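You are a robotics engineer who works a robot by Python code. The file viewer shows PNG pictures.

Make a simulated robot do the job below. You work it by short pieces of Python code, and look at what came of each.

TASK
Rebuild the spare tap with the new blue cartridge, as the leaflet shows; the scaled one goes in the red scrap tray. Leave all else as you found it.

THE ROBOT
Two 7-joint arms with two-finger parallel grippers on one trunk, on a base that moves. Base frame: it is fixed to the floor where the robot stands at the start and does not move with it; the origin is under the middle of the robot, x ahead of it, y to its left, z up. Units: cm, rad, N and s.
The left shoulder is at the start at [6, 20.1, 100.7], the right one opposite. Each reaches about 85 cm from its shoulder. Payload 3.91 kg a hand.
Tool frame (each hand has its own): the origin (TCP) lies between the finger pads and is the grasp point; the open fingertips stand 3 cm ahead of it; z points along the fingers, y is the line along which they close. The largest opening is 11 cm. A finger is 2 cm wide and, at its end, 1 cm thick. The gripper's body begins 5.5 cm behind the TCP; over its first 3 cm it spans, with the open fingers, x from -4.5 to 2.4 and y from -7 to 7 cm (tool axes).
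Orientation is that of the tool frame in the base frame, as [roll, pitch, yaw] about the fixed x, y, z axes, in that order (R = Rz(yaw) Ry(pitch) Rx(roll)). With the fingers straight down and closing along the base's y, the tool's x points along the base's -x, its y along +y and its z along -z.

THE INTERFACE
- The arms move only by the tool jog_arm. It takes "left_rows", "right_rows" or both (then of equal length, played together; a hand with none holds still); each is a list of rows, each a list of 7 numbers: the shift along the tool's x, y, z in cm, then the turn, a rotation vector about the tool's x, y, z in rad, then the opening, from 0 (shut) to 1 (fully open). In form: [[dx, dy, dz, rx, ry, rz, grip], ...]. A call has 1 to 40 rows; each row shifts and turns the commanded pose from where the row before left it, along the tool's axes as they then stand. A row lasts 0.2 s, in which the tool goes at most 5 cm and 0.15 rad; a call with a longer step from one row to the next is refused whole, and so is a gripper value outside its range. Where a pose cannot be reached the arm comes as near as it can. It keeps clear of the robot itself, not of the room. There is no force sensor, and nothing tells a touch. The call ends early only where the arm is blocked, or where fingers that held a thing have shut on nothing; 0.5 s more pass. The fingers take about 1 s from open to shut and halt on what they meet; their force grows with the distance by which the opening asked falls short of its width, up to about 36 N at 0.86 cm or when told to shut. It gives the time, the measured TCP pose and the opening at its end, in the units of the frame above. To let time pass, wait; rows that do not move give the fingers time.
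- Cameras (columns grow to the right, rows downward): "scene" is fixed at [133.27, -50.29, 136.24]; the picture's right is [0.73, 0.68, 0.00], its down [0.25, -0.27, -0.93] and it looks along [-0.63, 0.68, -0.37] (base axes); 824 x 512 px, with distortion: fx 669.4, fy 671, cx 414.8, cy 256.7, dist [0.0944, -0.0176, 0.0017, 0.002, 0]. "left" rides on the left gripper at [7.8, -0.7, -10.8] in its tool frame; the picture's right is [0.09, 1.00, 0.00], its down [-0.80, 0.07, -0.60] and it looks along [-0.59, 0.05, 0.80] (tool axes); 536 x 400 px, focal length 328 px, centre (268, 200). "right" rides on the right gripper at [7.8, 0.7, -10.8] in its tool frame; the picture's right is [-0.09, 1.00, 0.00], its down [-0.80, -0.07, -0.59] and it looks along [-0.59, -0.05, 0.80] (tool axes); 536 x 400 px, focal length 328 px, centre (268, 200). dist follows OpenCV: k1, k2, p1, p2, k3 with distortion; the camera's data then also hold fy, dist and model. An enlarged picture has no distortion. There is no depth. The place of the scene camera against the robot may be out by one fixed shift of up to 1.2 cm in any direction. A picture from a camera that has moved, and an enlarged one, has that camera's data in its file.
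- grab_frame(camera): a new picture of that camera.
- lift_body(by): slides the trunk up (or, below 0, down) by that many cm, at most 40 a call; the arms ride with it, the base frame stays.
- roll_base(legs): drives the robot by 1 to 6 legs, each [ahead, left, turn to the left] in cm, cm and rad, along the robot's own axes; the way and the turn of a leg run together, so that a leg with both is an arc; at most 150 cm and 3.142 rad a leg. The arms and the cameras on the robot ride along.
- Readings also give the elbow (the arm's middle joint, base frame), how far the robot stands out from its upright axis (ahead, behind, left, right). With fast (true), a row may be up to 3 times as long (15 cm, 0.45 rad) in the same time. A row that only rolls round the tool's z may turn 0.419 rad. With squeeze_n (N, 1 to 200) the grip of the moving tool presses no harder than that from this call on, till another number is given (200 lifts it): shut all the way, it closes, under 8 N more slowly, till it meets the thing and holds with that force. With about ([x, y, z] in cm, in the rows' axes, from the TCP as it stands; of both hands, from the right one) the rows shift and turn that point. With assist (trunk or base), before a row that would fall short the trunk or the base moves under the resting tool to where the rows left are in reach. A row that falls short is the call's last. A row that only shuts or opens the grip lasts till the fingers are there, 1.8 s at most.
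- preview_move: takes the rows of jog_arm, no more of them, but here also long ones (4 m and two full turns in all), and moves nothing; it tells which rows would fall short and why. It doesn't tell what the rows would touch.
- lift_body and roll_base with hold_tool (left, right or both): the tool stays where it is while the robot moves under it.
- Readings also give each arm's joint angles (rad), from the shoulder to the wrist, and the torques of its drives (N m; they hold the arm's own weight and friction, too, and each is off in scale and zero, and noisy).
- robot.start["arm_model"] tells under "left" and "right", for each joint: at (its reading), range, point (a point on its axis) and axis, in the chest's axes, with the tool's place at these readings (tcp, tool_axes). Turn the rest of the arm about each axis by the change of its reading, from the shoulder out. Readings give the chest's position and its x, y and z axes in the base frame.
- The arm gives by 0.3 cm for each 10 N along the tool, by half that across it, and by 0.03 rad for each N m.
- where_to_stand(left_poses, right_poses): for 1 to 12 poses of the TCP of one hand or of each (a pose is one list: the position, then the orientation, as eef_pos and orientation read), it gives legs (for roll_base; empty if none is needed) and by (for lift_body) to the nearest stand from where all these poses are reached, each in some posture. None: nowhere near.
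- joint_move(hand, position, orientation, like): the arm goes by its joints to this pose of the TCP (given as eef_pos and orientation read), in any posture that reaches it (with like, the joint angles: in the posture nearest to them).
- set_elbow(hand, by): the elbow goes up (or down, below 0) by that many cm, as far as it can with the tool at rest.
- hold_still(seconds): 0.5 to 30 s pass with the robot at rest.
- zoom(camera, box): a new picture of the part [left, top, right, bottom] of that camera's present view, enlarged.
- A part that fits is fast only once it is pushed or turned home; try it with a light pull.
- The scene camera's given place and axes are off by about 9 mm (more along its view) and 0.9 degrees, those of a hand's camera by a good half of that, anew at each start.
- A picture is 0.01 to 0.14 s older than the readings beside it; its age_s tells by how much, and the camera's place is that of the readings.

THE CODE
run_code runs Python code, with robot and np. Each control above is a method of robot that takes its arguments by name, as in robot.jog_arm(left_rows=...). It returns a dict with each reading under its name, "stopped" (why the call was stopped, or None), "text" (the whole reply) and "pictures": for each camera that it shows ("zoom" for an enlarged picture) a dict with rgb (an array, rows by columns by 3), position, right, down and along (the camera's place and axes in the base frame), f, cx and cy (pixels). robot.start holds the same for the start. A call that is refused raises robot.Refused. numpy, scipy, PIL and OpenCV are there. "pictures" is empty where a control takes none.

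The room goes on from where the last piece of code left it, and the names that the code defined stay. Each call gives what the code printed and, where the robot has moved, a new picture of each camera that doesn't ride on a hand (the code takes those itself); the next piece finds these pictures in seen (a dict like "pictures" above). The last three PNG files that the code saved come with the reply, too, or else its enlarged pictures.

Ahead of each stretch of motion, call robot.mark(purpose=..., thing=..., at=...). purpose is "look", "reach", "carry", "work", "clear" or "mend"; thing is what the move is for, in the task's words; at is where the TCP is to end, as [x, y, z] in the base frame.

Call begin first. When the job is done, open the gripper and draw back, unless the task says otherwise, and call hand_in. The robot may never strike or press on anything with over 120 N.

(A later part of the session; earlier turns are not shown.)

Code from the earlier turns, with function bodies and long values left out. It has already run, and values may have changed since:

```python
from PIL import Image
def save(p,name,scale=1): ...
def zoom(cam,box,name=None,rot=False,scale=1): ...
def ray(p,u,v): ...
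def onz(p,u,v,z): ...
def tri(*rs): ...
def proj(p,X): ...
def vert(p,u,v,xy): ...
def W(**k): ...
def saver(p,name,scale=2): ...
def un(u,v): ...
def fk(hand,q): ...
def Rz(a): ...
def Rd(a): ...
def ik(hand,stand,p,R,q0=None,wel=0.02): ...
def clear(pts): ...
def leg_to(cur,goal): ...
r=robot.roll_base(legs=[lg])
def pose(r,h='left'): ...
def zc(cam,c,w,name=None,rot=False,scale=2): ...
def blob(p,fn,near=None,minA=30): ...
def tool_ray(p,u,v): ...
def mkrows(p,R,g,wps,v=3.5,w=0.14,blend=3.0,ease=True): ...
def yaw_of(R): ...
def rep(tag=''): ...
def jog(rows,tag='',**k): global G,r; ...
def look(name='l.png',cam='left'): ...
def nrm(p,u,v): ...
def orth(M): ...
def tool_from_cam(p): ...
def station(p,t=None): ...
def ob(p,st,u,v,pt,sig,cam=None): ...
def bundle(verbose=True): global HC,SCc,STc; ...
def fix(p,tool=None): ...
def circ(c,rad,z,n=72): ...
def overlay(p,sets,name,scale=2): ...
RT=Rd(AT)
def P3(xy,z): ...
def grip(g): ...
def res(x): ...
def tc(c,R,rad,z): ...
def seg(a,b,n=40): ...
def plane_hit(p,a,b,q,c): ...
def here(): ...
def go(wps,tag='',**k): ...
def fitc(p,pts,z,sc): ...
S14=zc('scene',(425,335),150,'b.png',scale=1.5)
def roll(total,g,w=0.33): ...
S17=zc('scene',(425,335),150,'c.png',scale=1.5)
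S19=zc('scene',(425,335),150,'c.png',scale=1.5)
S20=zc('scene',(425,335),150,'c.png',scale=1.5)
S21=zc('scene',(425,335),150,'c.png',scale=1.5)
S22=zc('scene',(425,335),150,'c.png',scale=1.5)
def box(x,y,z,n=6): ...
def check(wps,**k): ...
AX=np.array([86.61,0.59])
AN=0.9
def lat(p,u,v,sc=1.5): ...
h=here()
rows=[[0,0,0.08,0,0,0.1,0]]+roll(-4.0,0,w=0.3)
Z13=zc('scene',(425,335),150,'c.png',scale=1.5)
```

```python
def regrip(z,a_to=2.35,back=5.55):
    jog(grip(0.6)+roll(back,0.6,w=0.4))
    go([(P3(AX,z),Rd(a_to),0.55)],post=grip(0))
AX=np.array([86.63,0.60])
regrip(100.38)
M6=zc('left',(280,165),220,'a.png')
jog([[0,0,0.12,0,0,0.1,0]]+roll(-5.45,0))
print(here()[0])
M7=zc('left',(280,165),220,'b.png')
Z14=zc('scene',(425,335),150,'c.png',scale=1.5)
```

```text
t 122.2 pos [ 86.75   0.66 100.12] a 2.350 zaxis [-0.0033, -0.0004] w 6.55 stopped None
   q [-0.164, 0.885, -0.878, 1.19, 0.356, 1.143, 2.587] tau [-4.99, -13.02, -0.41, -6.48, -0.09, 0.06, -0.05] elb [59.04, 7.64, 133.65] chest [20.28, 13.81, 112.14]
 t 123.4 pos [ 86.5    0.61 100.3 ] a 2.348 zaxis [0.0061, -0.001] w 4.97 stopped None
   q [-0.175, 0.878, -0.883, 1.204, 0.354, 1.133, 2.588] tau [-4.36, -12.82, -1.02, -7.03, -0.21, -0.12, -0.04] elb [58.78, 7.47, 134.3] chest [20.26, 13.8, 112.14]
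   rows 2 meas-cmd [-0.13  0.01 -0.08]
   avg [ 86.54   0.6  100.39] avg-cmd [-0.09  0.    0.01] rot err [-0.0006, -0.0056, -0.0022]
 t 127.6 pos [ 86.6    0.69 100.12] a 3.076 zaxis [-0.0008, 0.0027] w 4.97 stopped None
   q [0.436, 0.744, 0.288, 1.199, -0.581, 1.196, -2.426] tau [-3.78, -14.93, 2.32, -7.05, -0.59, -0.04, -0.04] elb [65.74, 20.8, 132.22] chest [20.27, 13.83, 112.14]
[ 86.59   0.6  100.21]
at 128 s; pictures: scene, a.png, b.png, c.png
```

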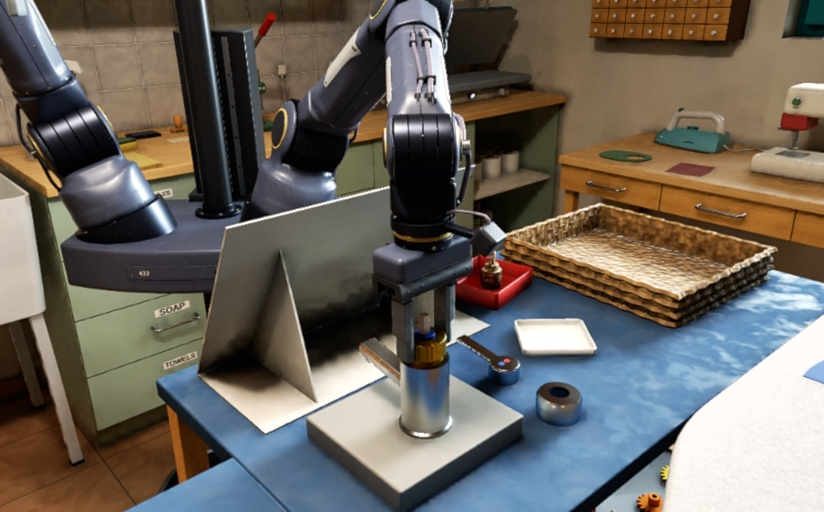

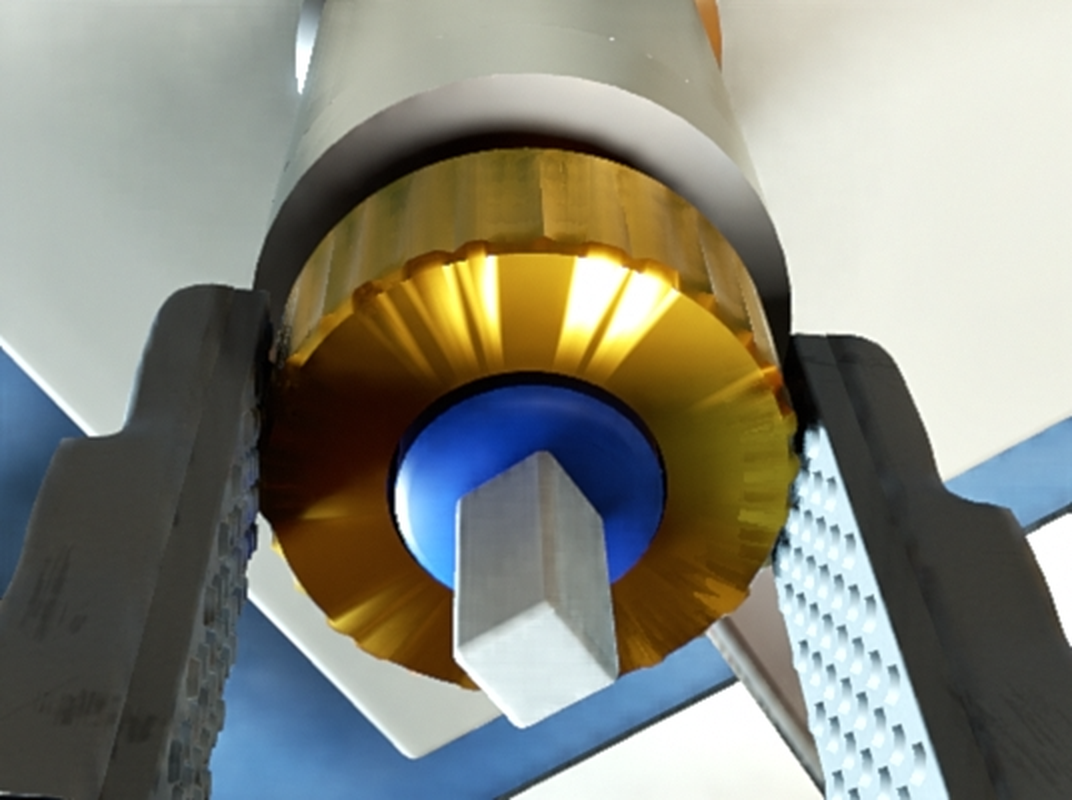

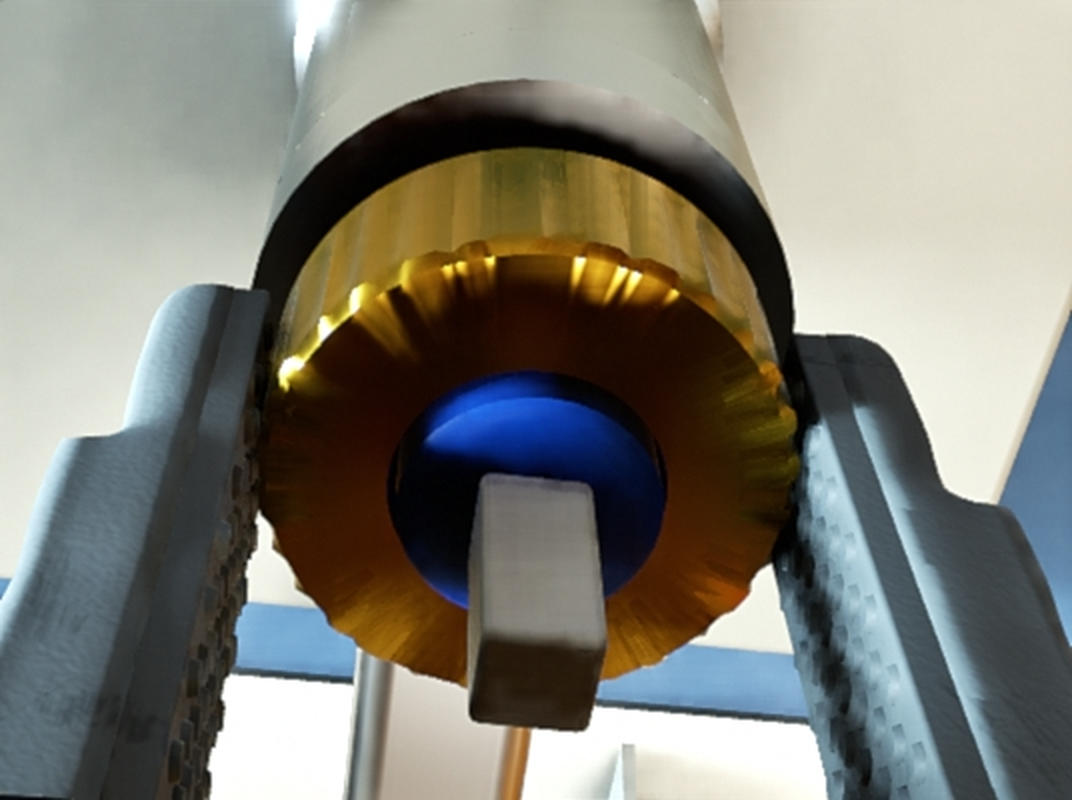

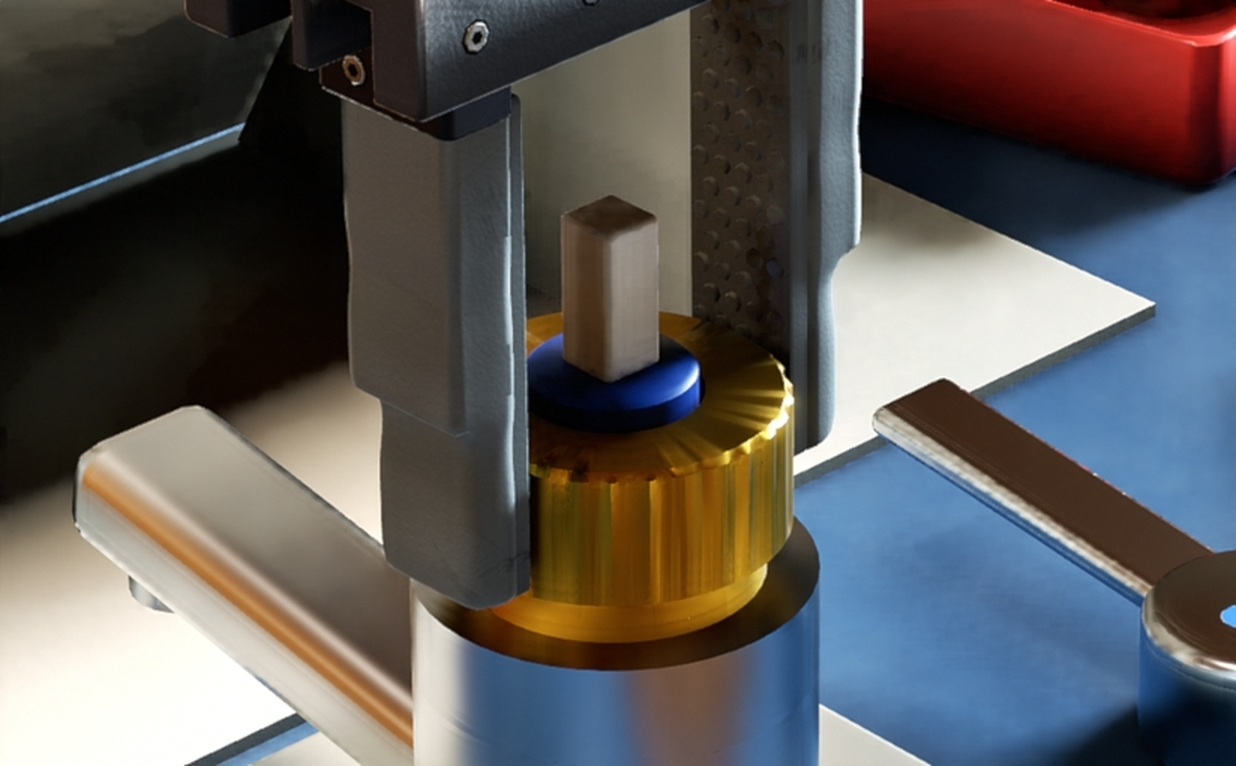

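```python
regrip(100.2)
M8=zc('left',(280,165),220,'a.png')
jog([[0,0,0.14,0,0,0.1,0]]+roll(-5.45,0))
print(here()[0])
M9=zc('left',(280,165),220,'b.png')
Z15=zc('scene',(425,335),150,'c.png',scale=1.5)
def edge(p,u0,u1,v0,v1):
    a=np.asarray(p['rgb']).astype(float)[v0:v1,u0:u1]
    g=np.abs(np.diff(a,axis=0)).sum(2).mean(1);i=g.argmax();w=g[max(i-1,0):i+2];return round(v0+0.5+float((w*np.arange(max(i-1,0),max(i-1,0)+len(w))).sum()/w.sum()),2)
for n,p in [('0',S14),('5.4',S17),('8.5',S19),('10.9',S20),('13.96',S21),('16.4',S22),('on1',Z13),('on2',Z14),('on3',Z15)]:
    print(n,edge(p,400,420,385,421),edge(p,402,416,277,304))
```

```text
t 131.6 pos [ 86.68   0.63 100.23] a 2.349 zaxis [0.0025, 0.0011] w 6.58 stopped None
   q [-0.169, 0.88, -0.878, 1.199, 0.351, 1.138, 2.59] tau [-5.56, -12.39, -0.71, -5.99, -0.03, -0.01, -0.01] elb [58.93, 7.26, 134.04] chest [20.27, 13.81, 112.14]
 t 132.8 pos [ 86.68   0.7  100.25] a 2.348 zaxis [0.001, -0.0047] w 4.88 stopped None
   q [-0.169, 0.88, -0.876, 1.204, 0.354, 1.133, 2.588] tau [-4.74, -13.06, -0.65, -7.27, -0.12, -0.07, -0.03] elb [59.01, 7.65, 133.78] chest [20.26, 13.81, 112.14]
   rows 2 meas-cmd [0.05 0.1  0.05]
   avg [ 86.66   0.64 100.24] avg-cmd [0.03 0.04 0.04] rot err [-0.0031, -0.0016, -0.0011]
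 t 137.1 pos [86.66  0.57 99.98] a 3.078 zaxis [-0.001, 0.0007] w 4.84 stopped None
   q [0.443, 0.745, 0.293, 1.203, -0.583, 1.19, -2.423] tau [-2.46, -15.38, 1.7, -6.23, -0.83, 0.24, -0.05] elb [65.78, 21.27, 132.25] chest [20.28, 13.79, 112.14]
[ 86.65   0.6  100.  ]
0 418.31 301.37
5.4 418.33 293.55
8.5 404.86 289.48
10.9 401.53 286.38
13.96 397.78 282.35
16.4 394.31 278.7
on1 396.62 281.25
on2 403.76 288.55
on3 411.47 302.03
at 137 s; pictures: scene, a.png, b.png, c.png
```

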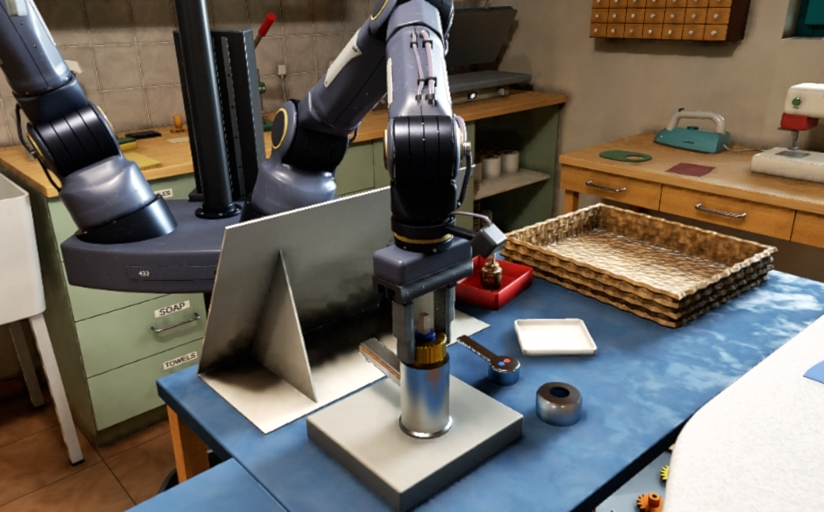

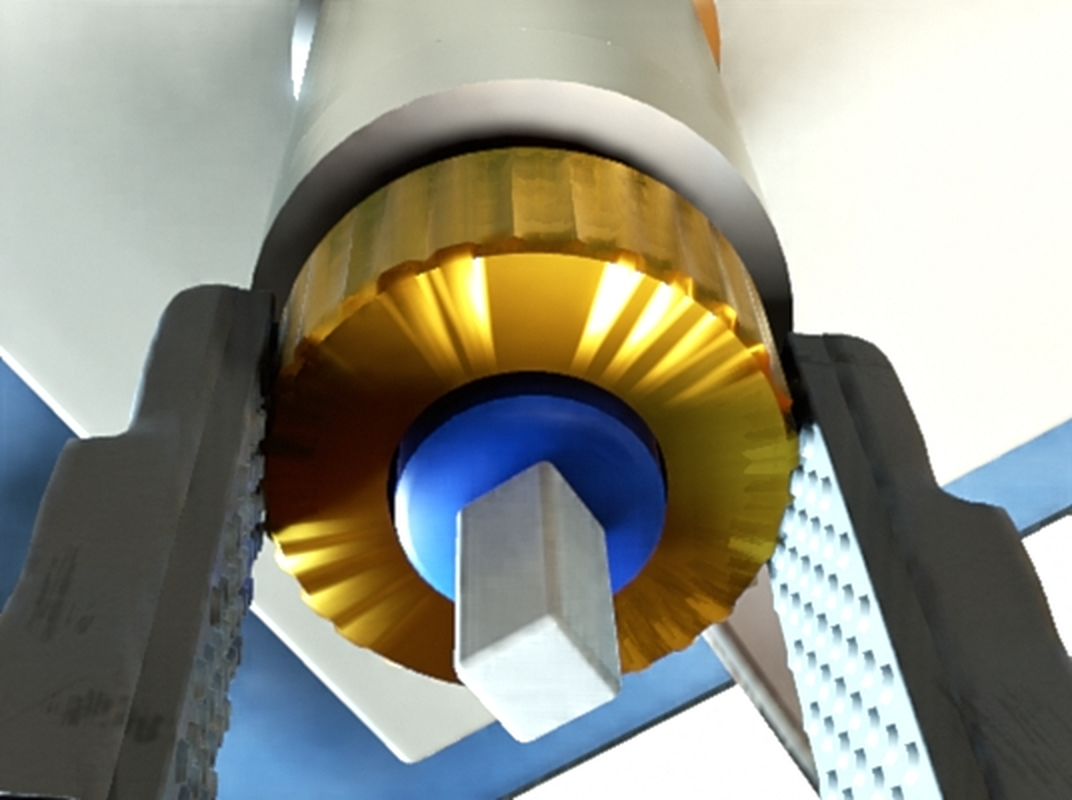

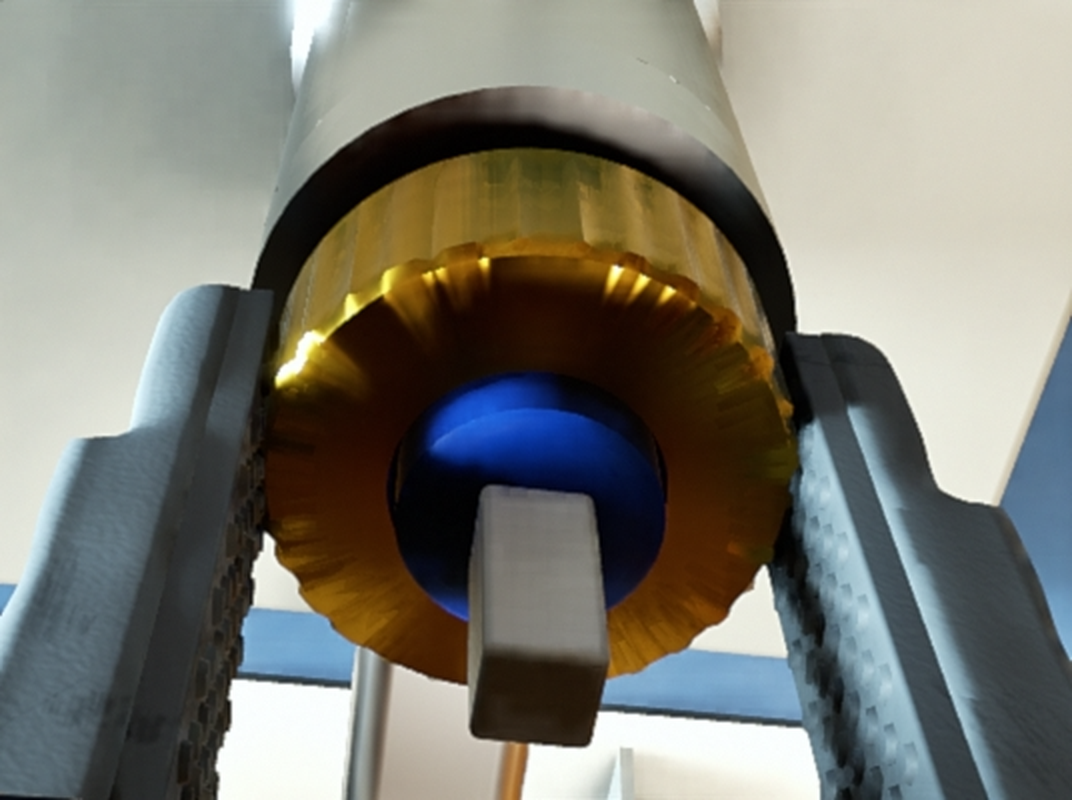

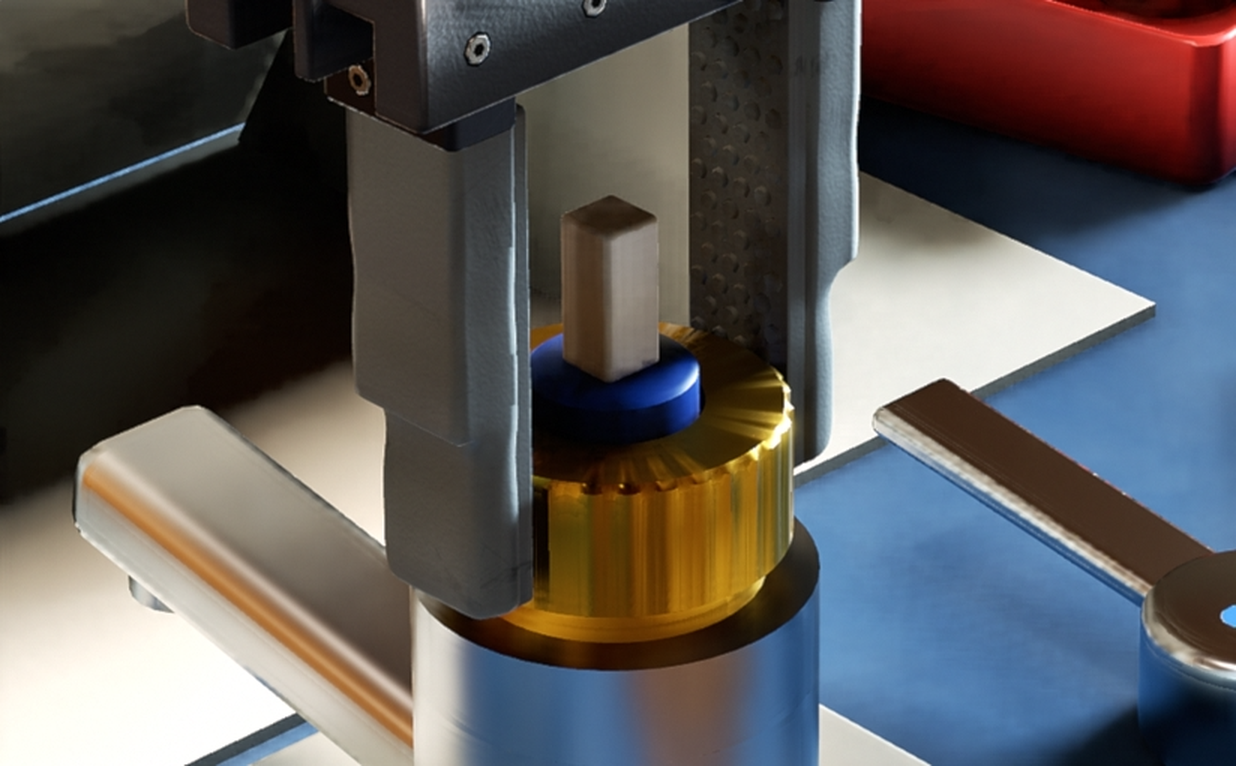

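```python
regrip(100.05)
M10=zc('left',(280,165),220,'a.png')
jog([[0,0,0.1,0,0,0.1,0]]+roll(-3.2,0))
print(here()[0])
M11=zc('left',(280,165),220,'b.png')
Z16=zc('scene',(425,335),150,'c.png',scale=1.5)
print(edge(Z16,400,420,405,418),edge(Z16,402,416,292,304))
```

```text
t 141.4 pos [ 86.63   0.51 100.02] a 2.351 zaxis [-0.0004, -0.0018] w 6.64 stopped None
   q [-0.166, 0.881, -0.874, 1.201, 0.356, 1.133, 2.592] tau [-5.1, -12.28, -0.53, -6.73, -0.02, 0.13, 0.04] elb [58.86, 7.6, 133.99] chest [20.28, 13.82, 112.14]
 t 142.6 pos [ 86.49   0.72 100.06] a 2.352 zaxis [-0.0011, -0.0011] w 4.99 stopped None
   q [-0.168, 0.88, -0.874, 1.211, 0.354, 1.127, 2.59] tau [-5.4, -12.44, -1.32, -6.48, -0.36, -0.41, 0.1] elb [59.05, 7.55, 133.6] chest [20.26, 13.8, 112.14]
   rows 2 meas-cmd [-0.14  0.12  0.01]
   avg [86.49  0.81 99.96] avg-cmd [-0.14  0.21 -0.09] rot err [-0.0005, 0.0008, 0.0025]
 t 145.4 pos [86.71  0.46 99.85] a -0.954 zaxis [0.004, -0.0045] w 4.99 stopped None
   q [0.195, 0.733, -0.148, 1.208, -0.262, 1.101, -0.349] tau [-3.06, -14.56, 0.61, -4.2, -0.55, 1.05, 0.03] elb [63.13, 16.53, 134.39] chest [20.43, 13.85, 112.11]
[86.67  0.46 99.88]
416.04 300.56
at 145 s; pictures: scene, a.png, b.png, c.png
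```

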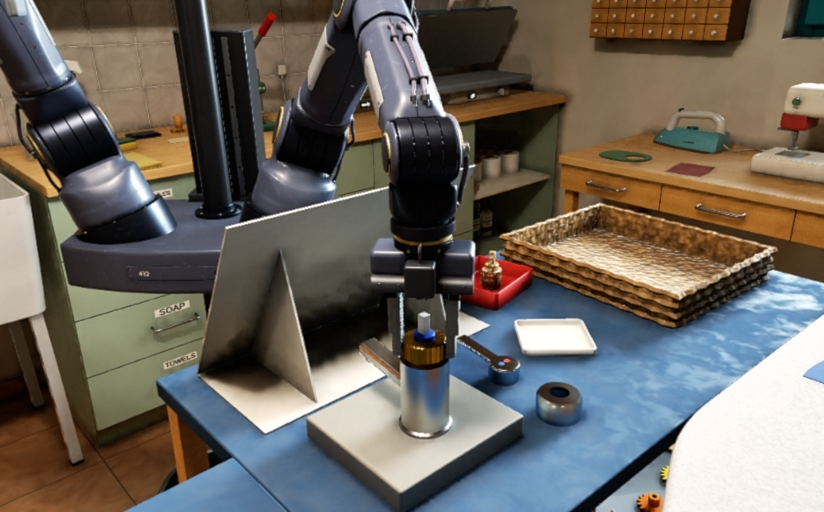

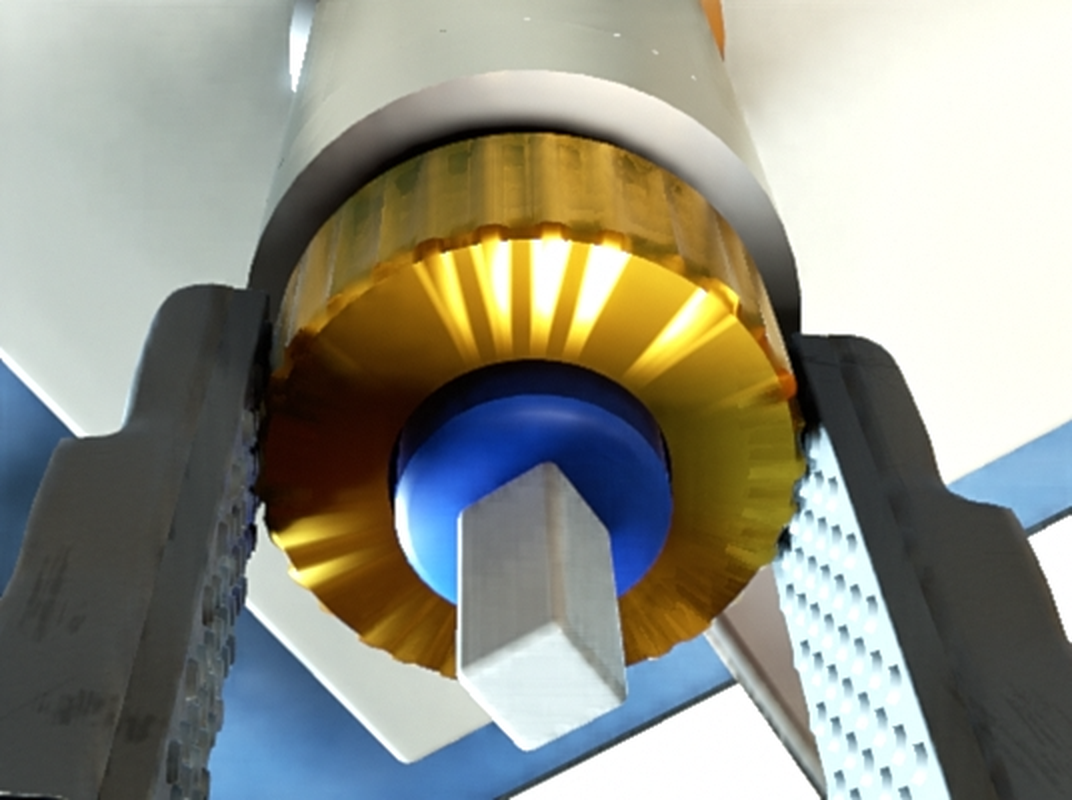

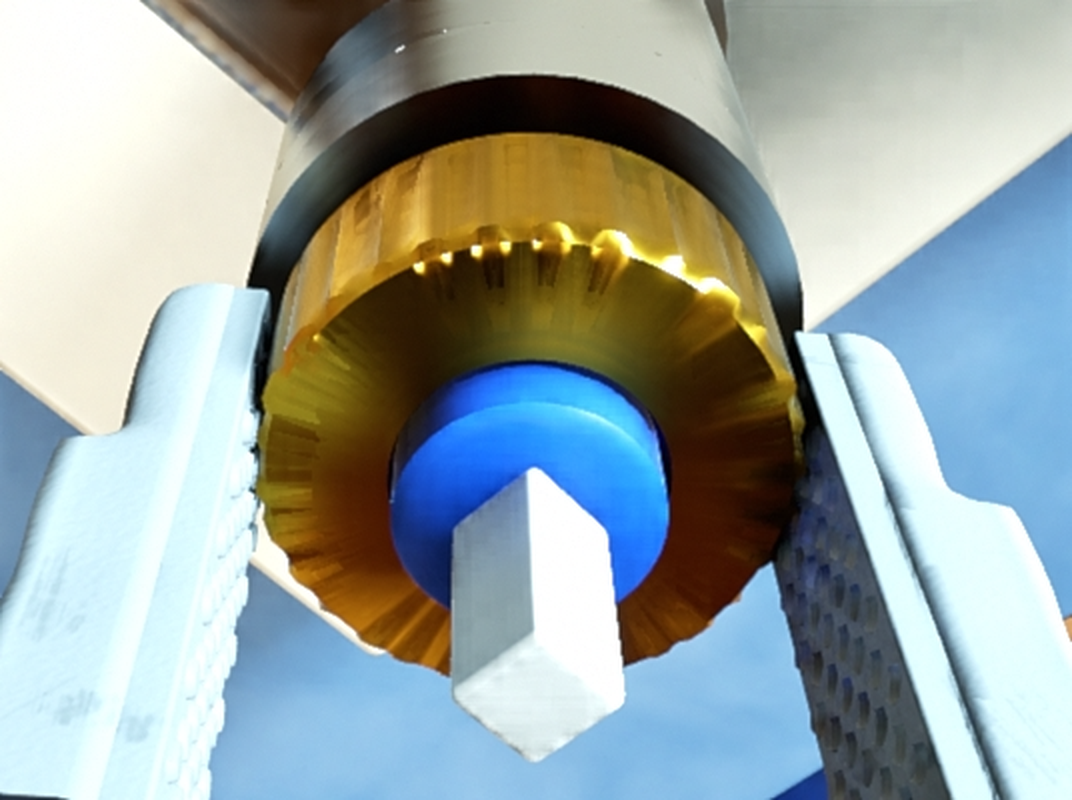

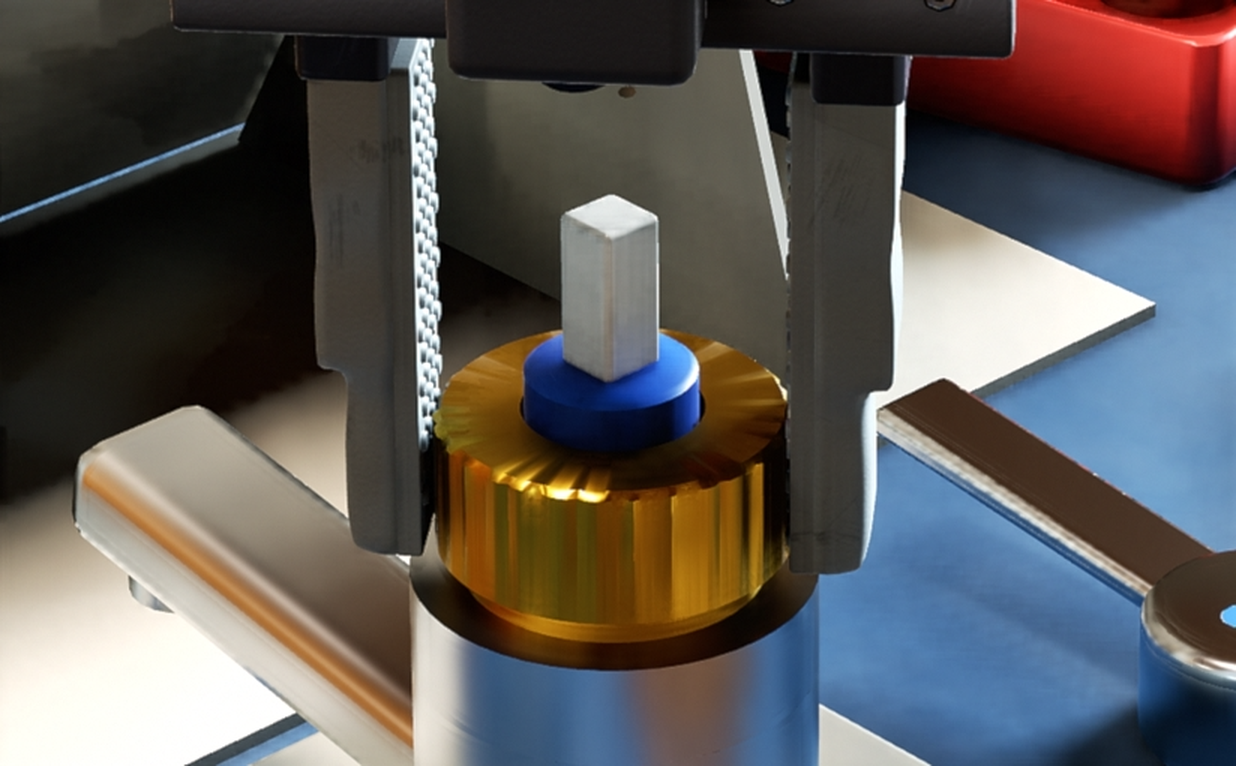

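```python
for i in range(4):
    a0=yaw_of(here()[1])
    st_=0.3 if i==0 else 0.16
    jog([[0,0,0,0,0,st_/2,0]]*2)
    d=a0-yaw_of(here()[1]);t7=r['left_joint torques'][6]
    Z17=zc('scene',(425,335),150,'c.png',scale=1.5)
    print('turned',round(d,3),'tau7',t7,edge(Z17,402,416,292,306))
    if abs(t7-0.03)>0.3: break
M12=zc('left',(280,165),220,'b.png')
```

```text
t 146.1 pos [86.67  0.43 99.84] a -1.258 zaxis [0.0056, -0.0056] w 4.99 stopped None
   q [0.232, 0.731, -0.084, 1.208, -0.309, 1.11, -0.627] tau [-2.78, -15.44, 0.48, -5.18, -0.84, 1.05, -0.02] elb [63.53, 17.46, 134.1] chest [20.43, 13.84, 112.11]
turned 0.304 tau7 -0.02 301.39
 t 146.8 pos [86.59  0.37 99.86] a -1.412 zaxis [0.0024, -0.0047] w 4.99 stopped None
   q [0.25, 0.73, -0.052, 1.21, -0.332, 1.115, -0.766] tau [-2.98, -15.24, 0.71, -5.1, -0.81, 1.11, -0.13] elb [63.65, 17.51, 134.08] chest [20.44, 13.83, 112.11]
turned 0.155 tau7 -0.13 301.5
 t 147.5 pos [86.64  0.65 99.83] a -1.562 zaxis [0.0016, -0.004] w 5.0 stopped None
   q [0.267, 0.73, -0.023, 1.21, -0.356, 1.121, -0.904] tau [-4.21, -14.22, 1.44, -5.25, -0.63, 0.54, -0.31] elb [64.07, 18.36, 134.06] chest [20.4, 13.88, 112.12]
turned 0.15 tau7 -0.31 301.53
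at 147 s; pictures: scene, c.png, b.png
```

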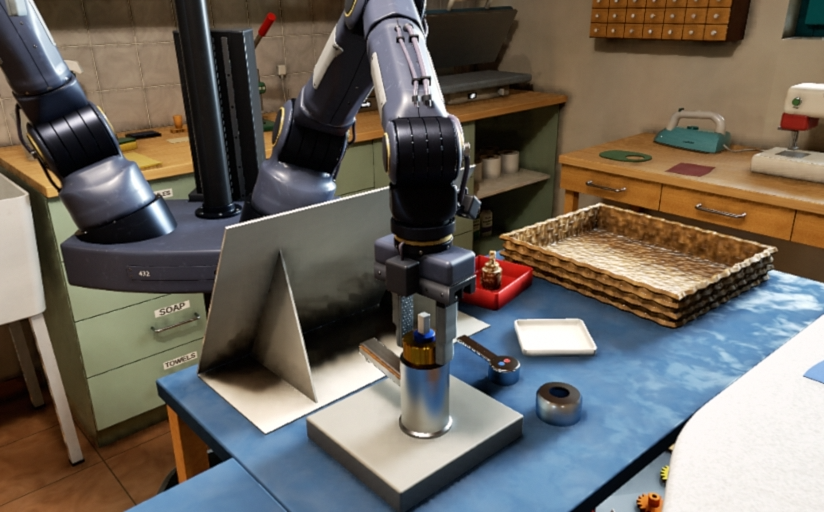

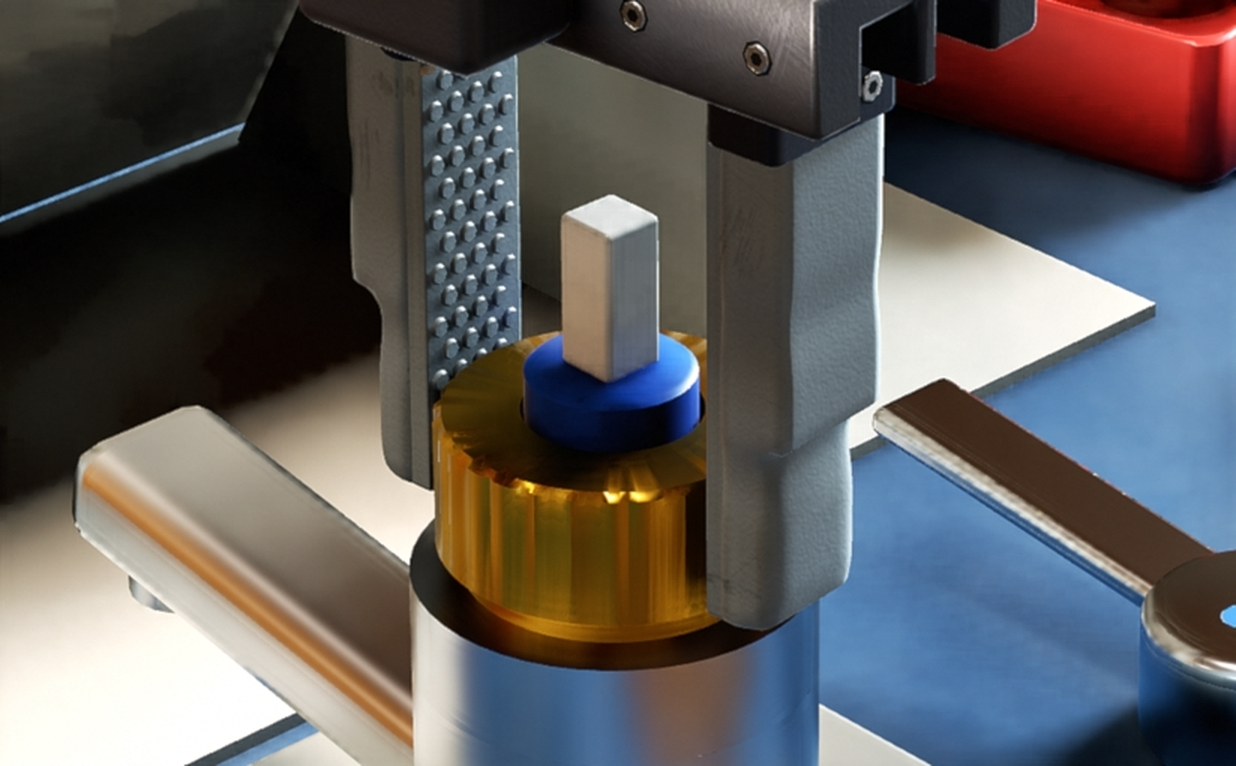

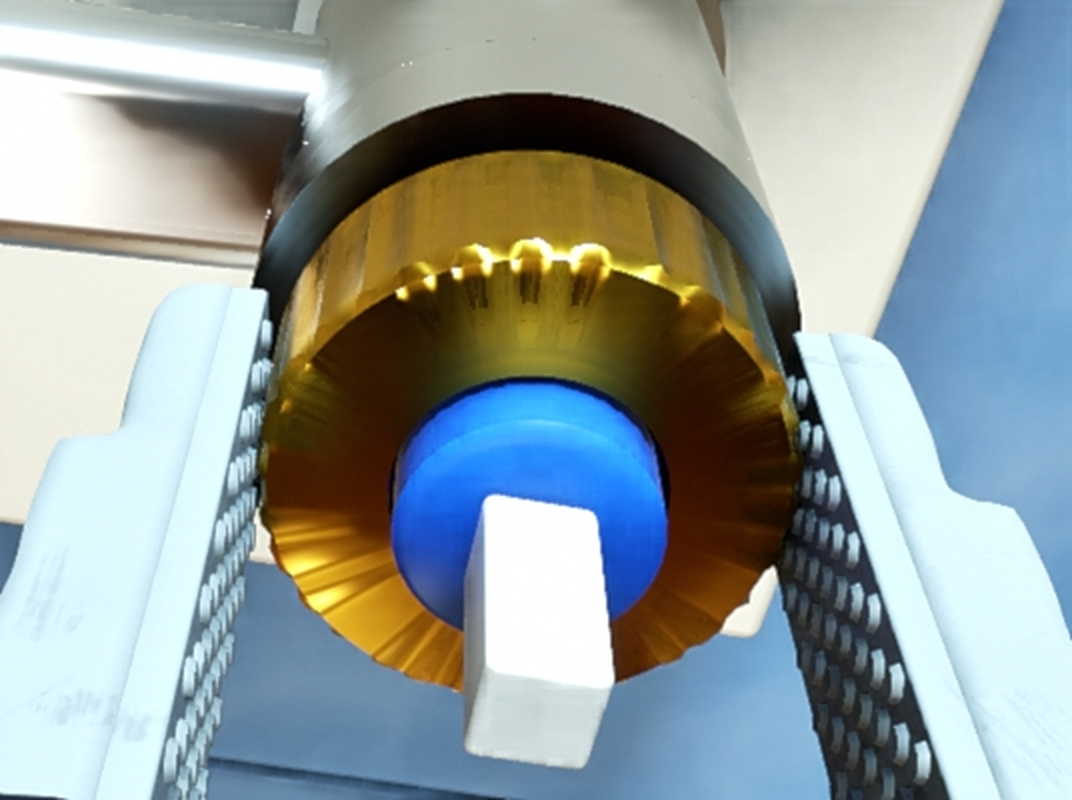

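```python
a0=yaw_of(here()[1])
jog([[0,0,0,0,0,0.07,0]]*2)
d=a0-yaw_of(here()[1]);t7=r['left_joint torques'][6]
Z18=zc('scene',(425,335),150,'c.png',scale=1.5)
print('turned',round(d,3),'tau7',t7,edge(Z18,402,416,292,306))
M13=zc('left',(280,165),220,'b.png')
```

```text
t 148.9 pos [86.79  0.77 99.72] a -1.709 zaxis [0.0009, 0.0019] w 4.94 stopped None
   q [0.284, 0.731, 0.005, 1.206, -0.379, 1.131, -1.038] tau [-5.8, -13.08, 2.97, -6.23, 0.45, 0.32, -0.14] elb [64.05, 18.28, 133.76] chest [20.23, 13.96, 112.16]
turned 0.145 tau7 -0.14 301.48
at 149 s; pictures: scene, c.png, b.png
```

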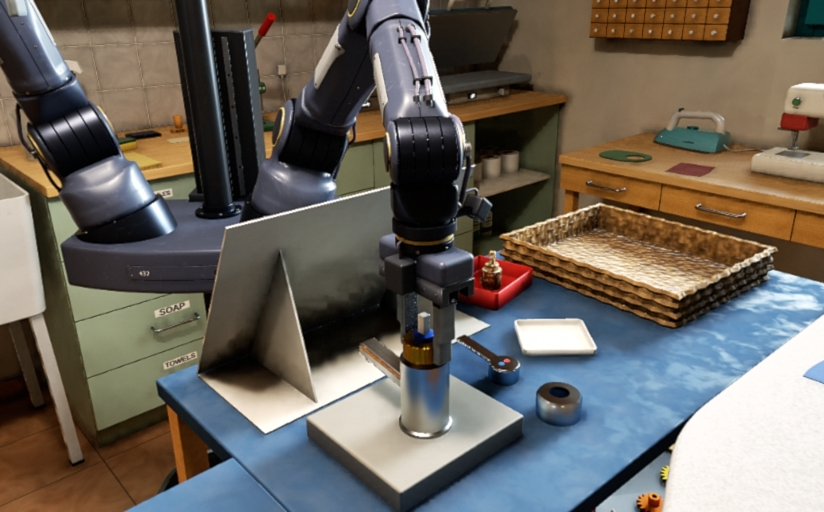

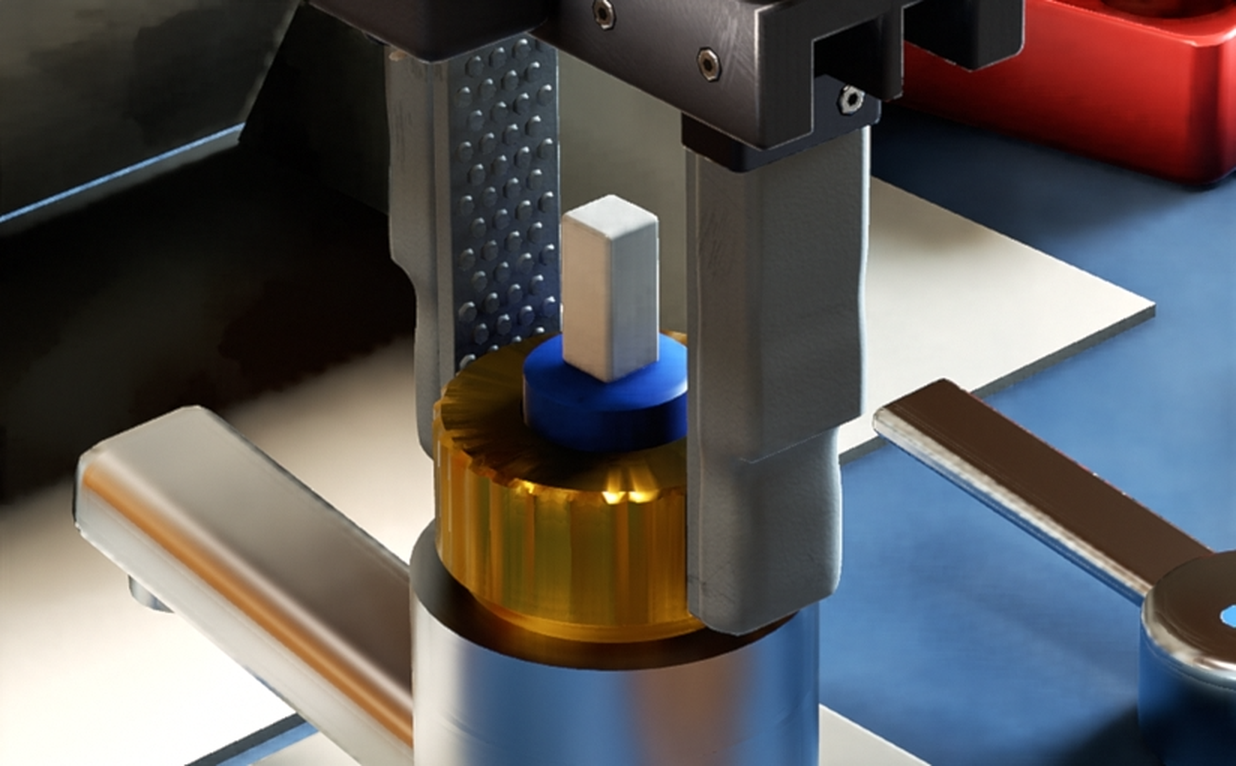

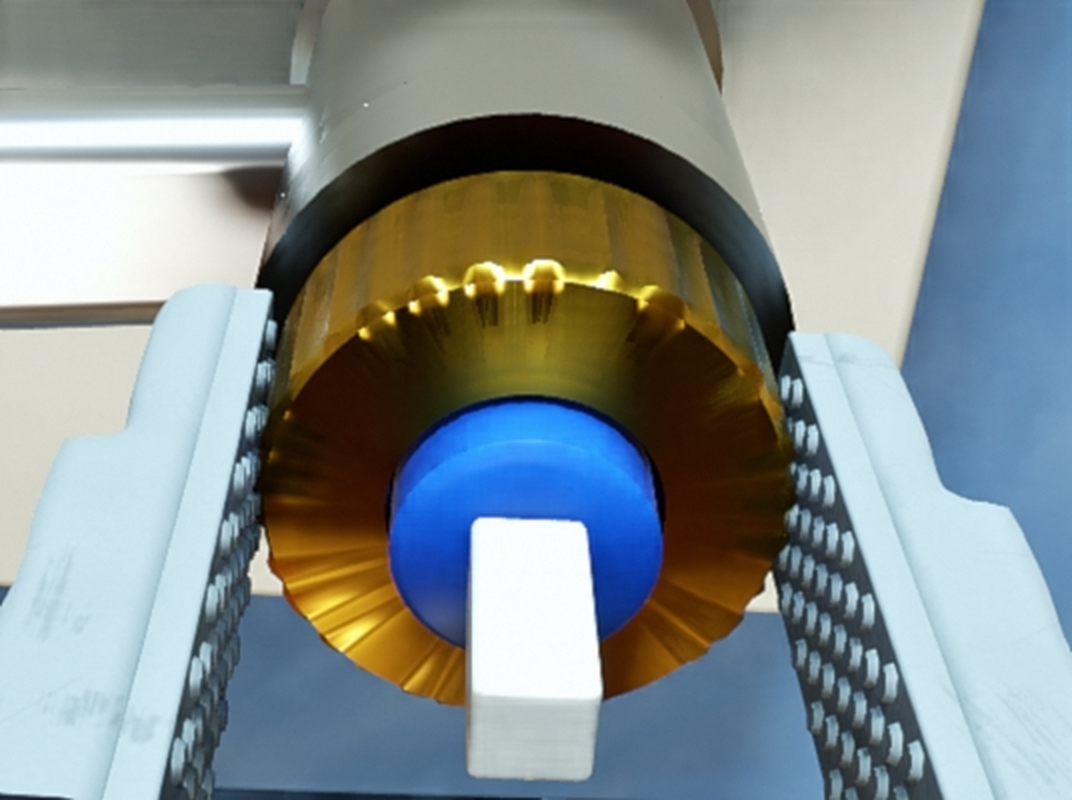

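```python
robot.mark(purpose='clear',thing='nut',at=P3(AX,107).tolist())
jog(grip(0.62))
h=here()
DC=np.array([94.96,17.09])
robot.mark(purpose='reach',thing='dome',at=P3(DC,87.35).tolist())
go([(h[0]+[0,0,7.5],Rd(-1.35),0.66),([93.5,14,103],Rd(-0.6),0.68),(P3(DC,97),Rd(-0.28),0.68),(P3(DC,91.5),RT,0.68)],blend=3,w=0.148)
D0=zc('left',(280,135),190,'a.png')
Z19=zc('scene',(425,335),150,'b.png',scale=1.5)
print(edge(Z19,400,420,410,422),edge(S14,400,420,410,422),edge(Z19,402,416,292,306),edge(S14,402,416,292,306))
a=np.hstack([np.asarray(S14['rgb'])[110:470,260:560],np.asarray(Z19['rgb'])[110:470,260:560]]).astype(np.uint8)
Image.fromarray(a).resize((1200,720),Image.LANCZOS).save('c.png')
```

```text
t 150.1 pos [86.47  0.62 99.79] a -1.709 zaxis [-0.0013, 0.0022] w 6.82 stopped None
   q [0.283, 0.731, 0.005, 1.208, -0.379, 1.131, -1.037] tau [-4.58, -13.84, 2.0, -6.46, -0.08, 0.12, -0.06] elb [64.05, 18.28, 133.76] chest [20.22, 13.95, 112.16]
 t 153.1 pos [95.14 17.23 91.49] a -0.092 zaxis [0.0015, -0.0058] w 7.52 stopped None
   q [0.518, 0.874, -0.29, 1.031, -0.049, 1.026, 0.045] tau [-4.81, -15.66, 1.02, -6.01, -0.09, 0.05, -0.04] elb [68.36, 21.11, 128.29] chest [20.25, 13.99, 112.16]
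   rows 13 meas-cmd [ 0.18  0.14 -0.01]
   avg [95.16 17.24 91.47] avg-cmd [ 0.2   0.15 -0.03] rot err [-0.0054, -0.0013, 0.0021]
418.37 418.31 301.36 301.37
at 153 s; pictures: scene, a.png, b.png, c.png
```

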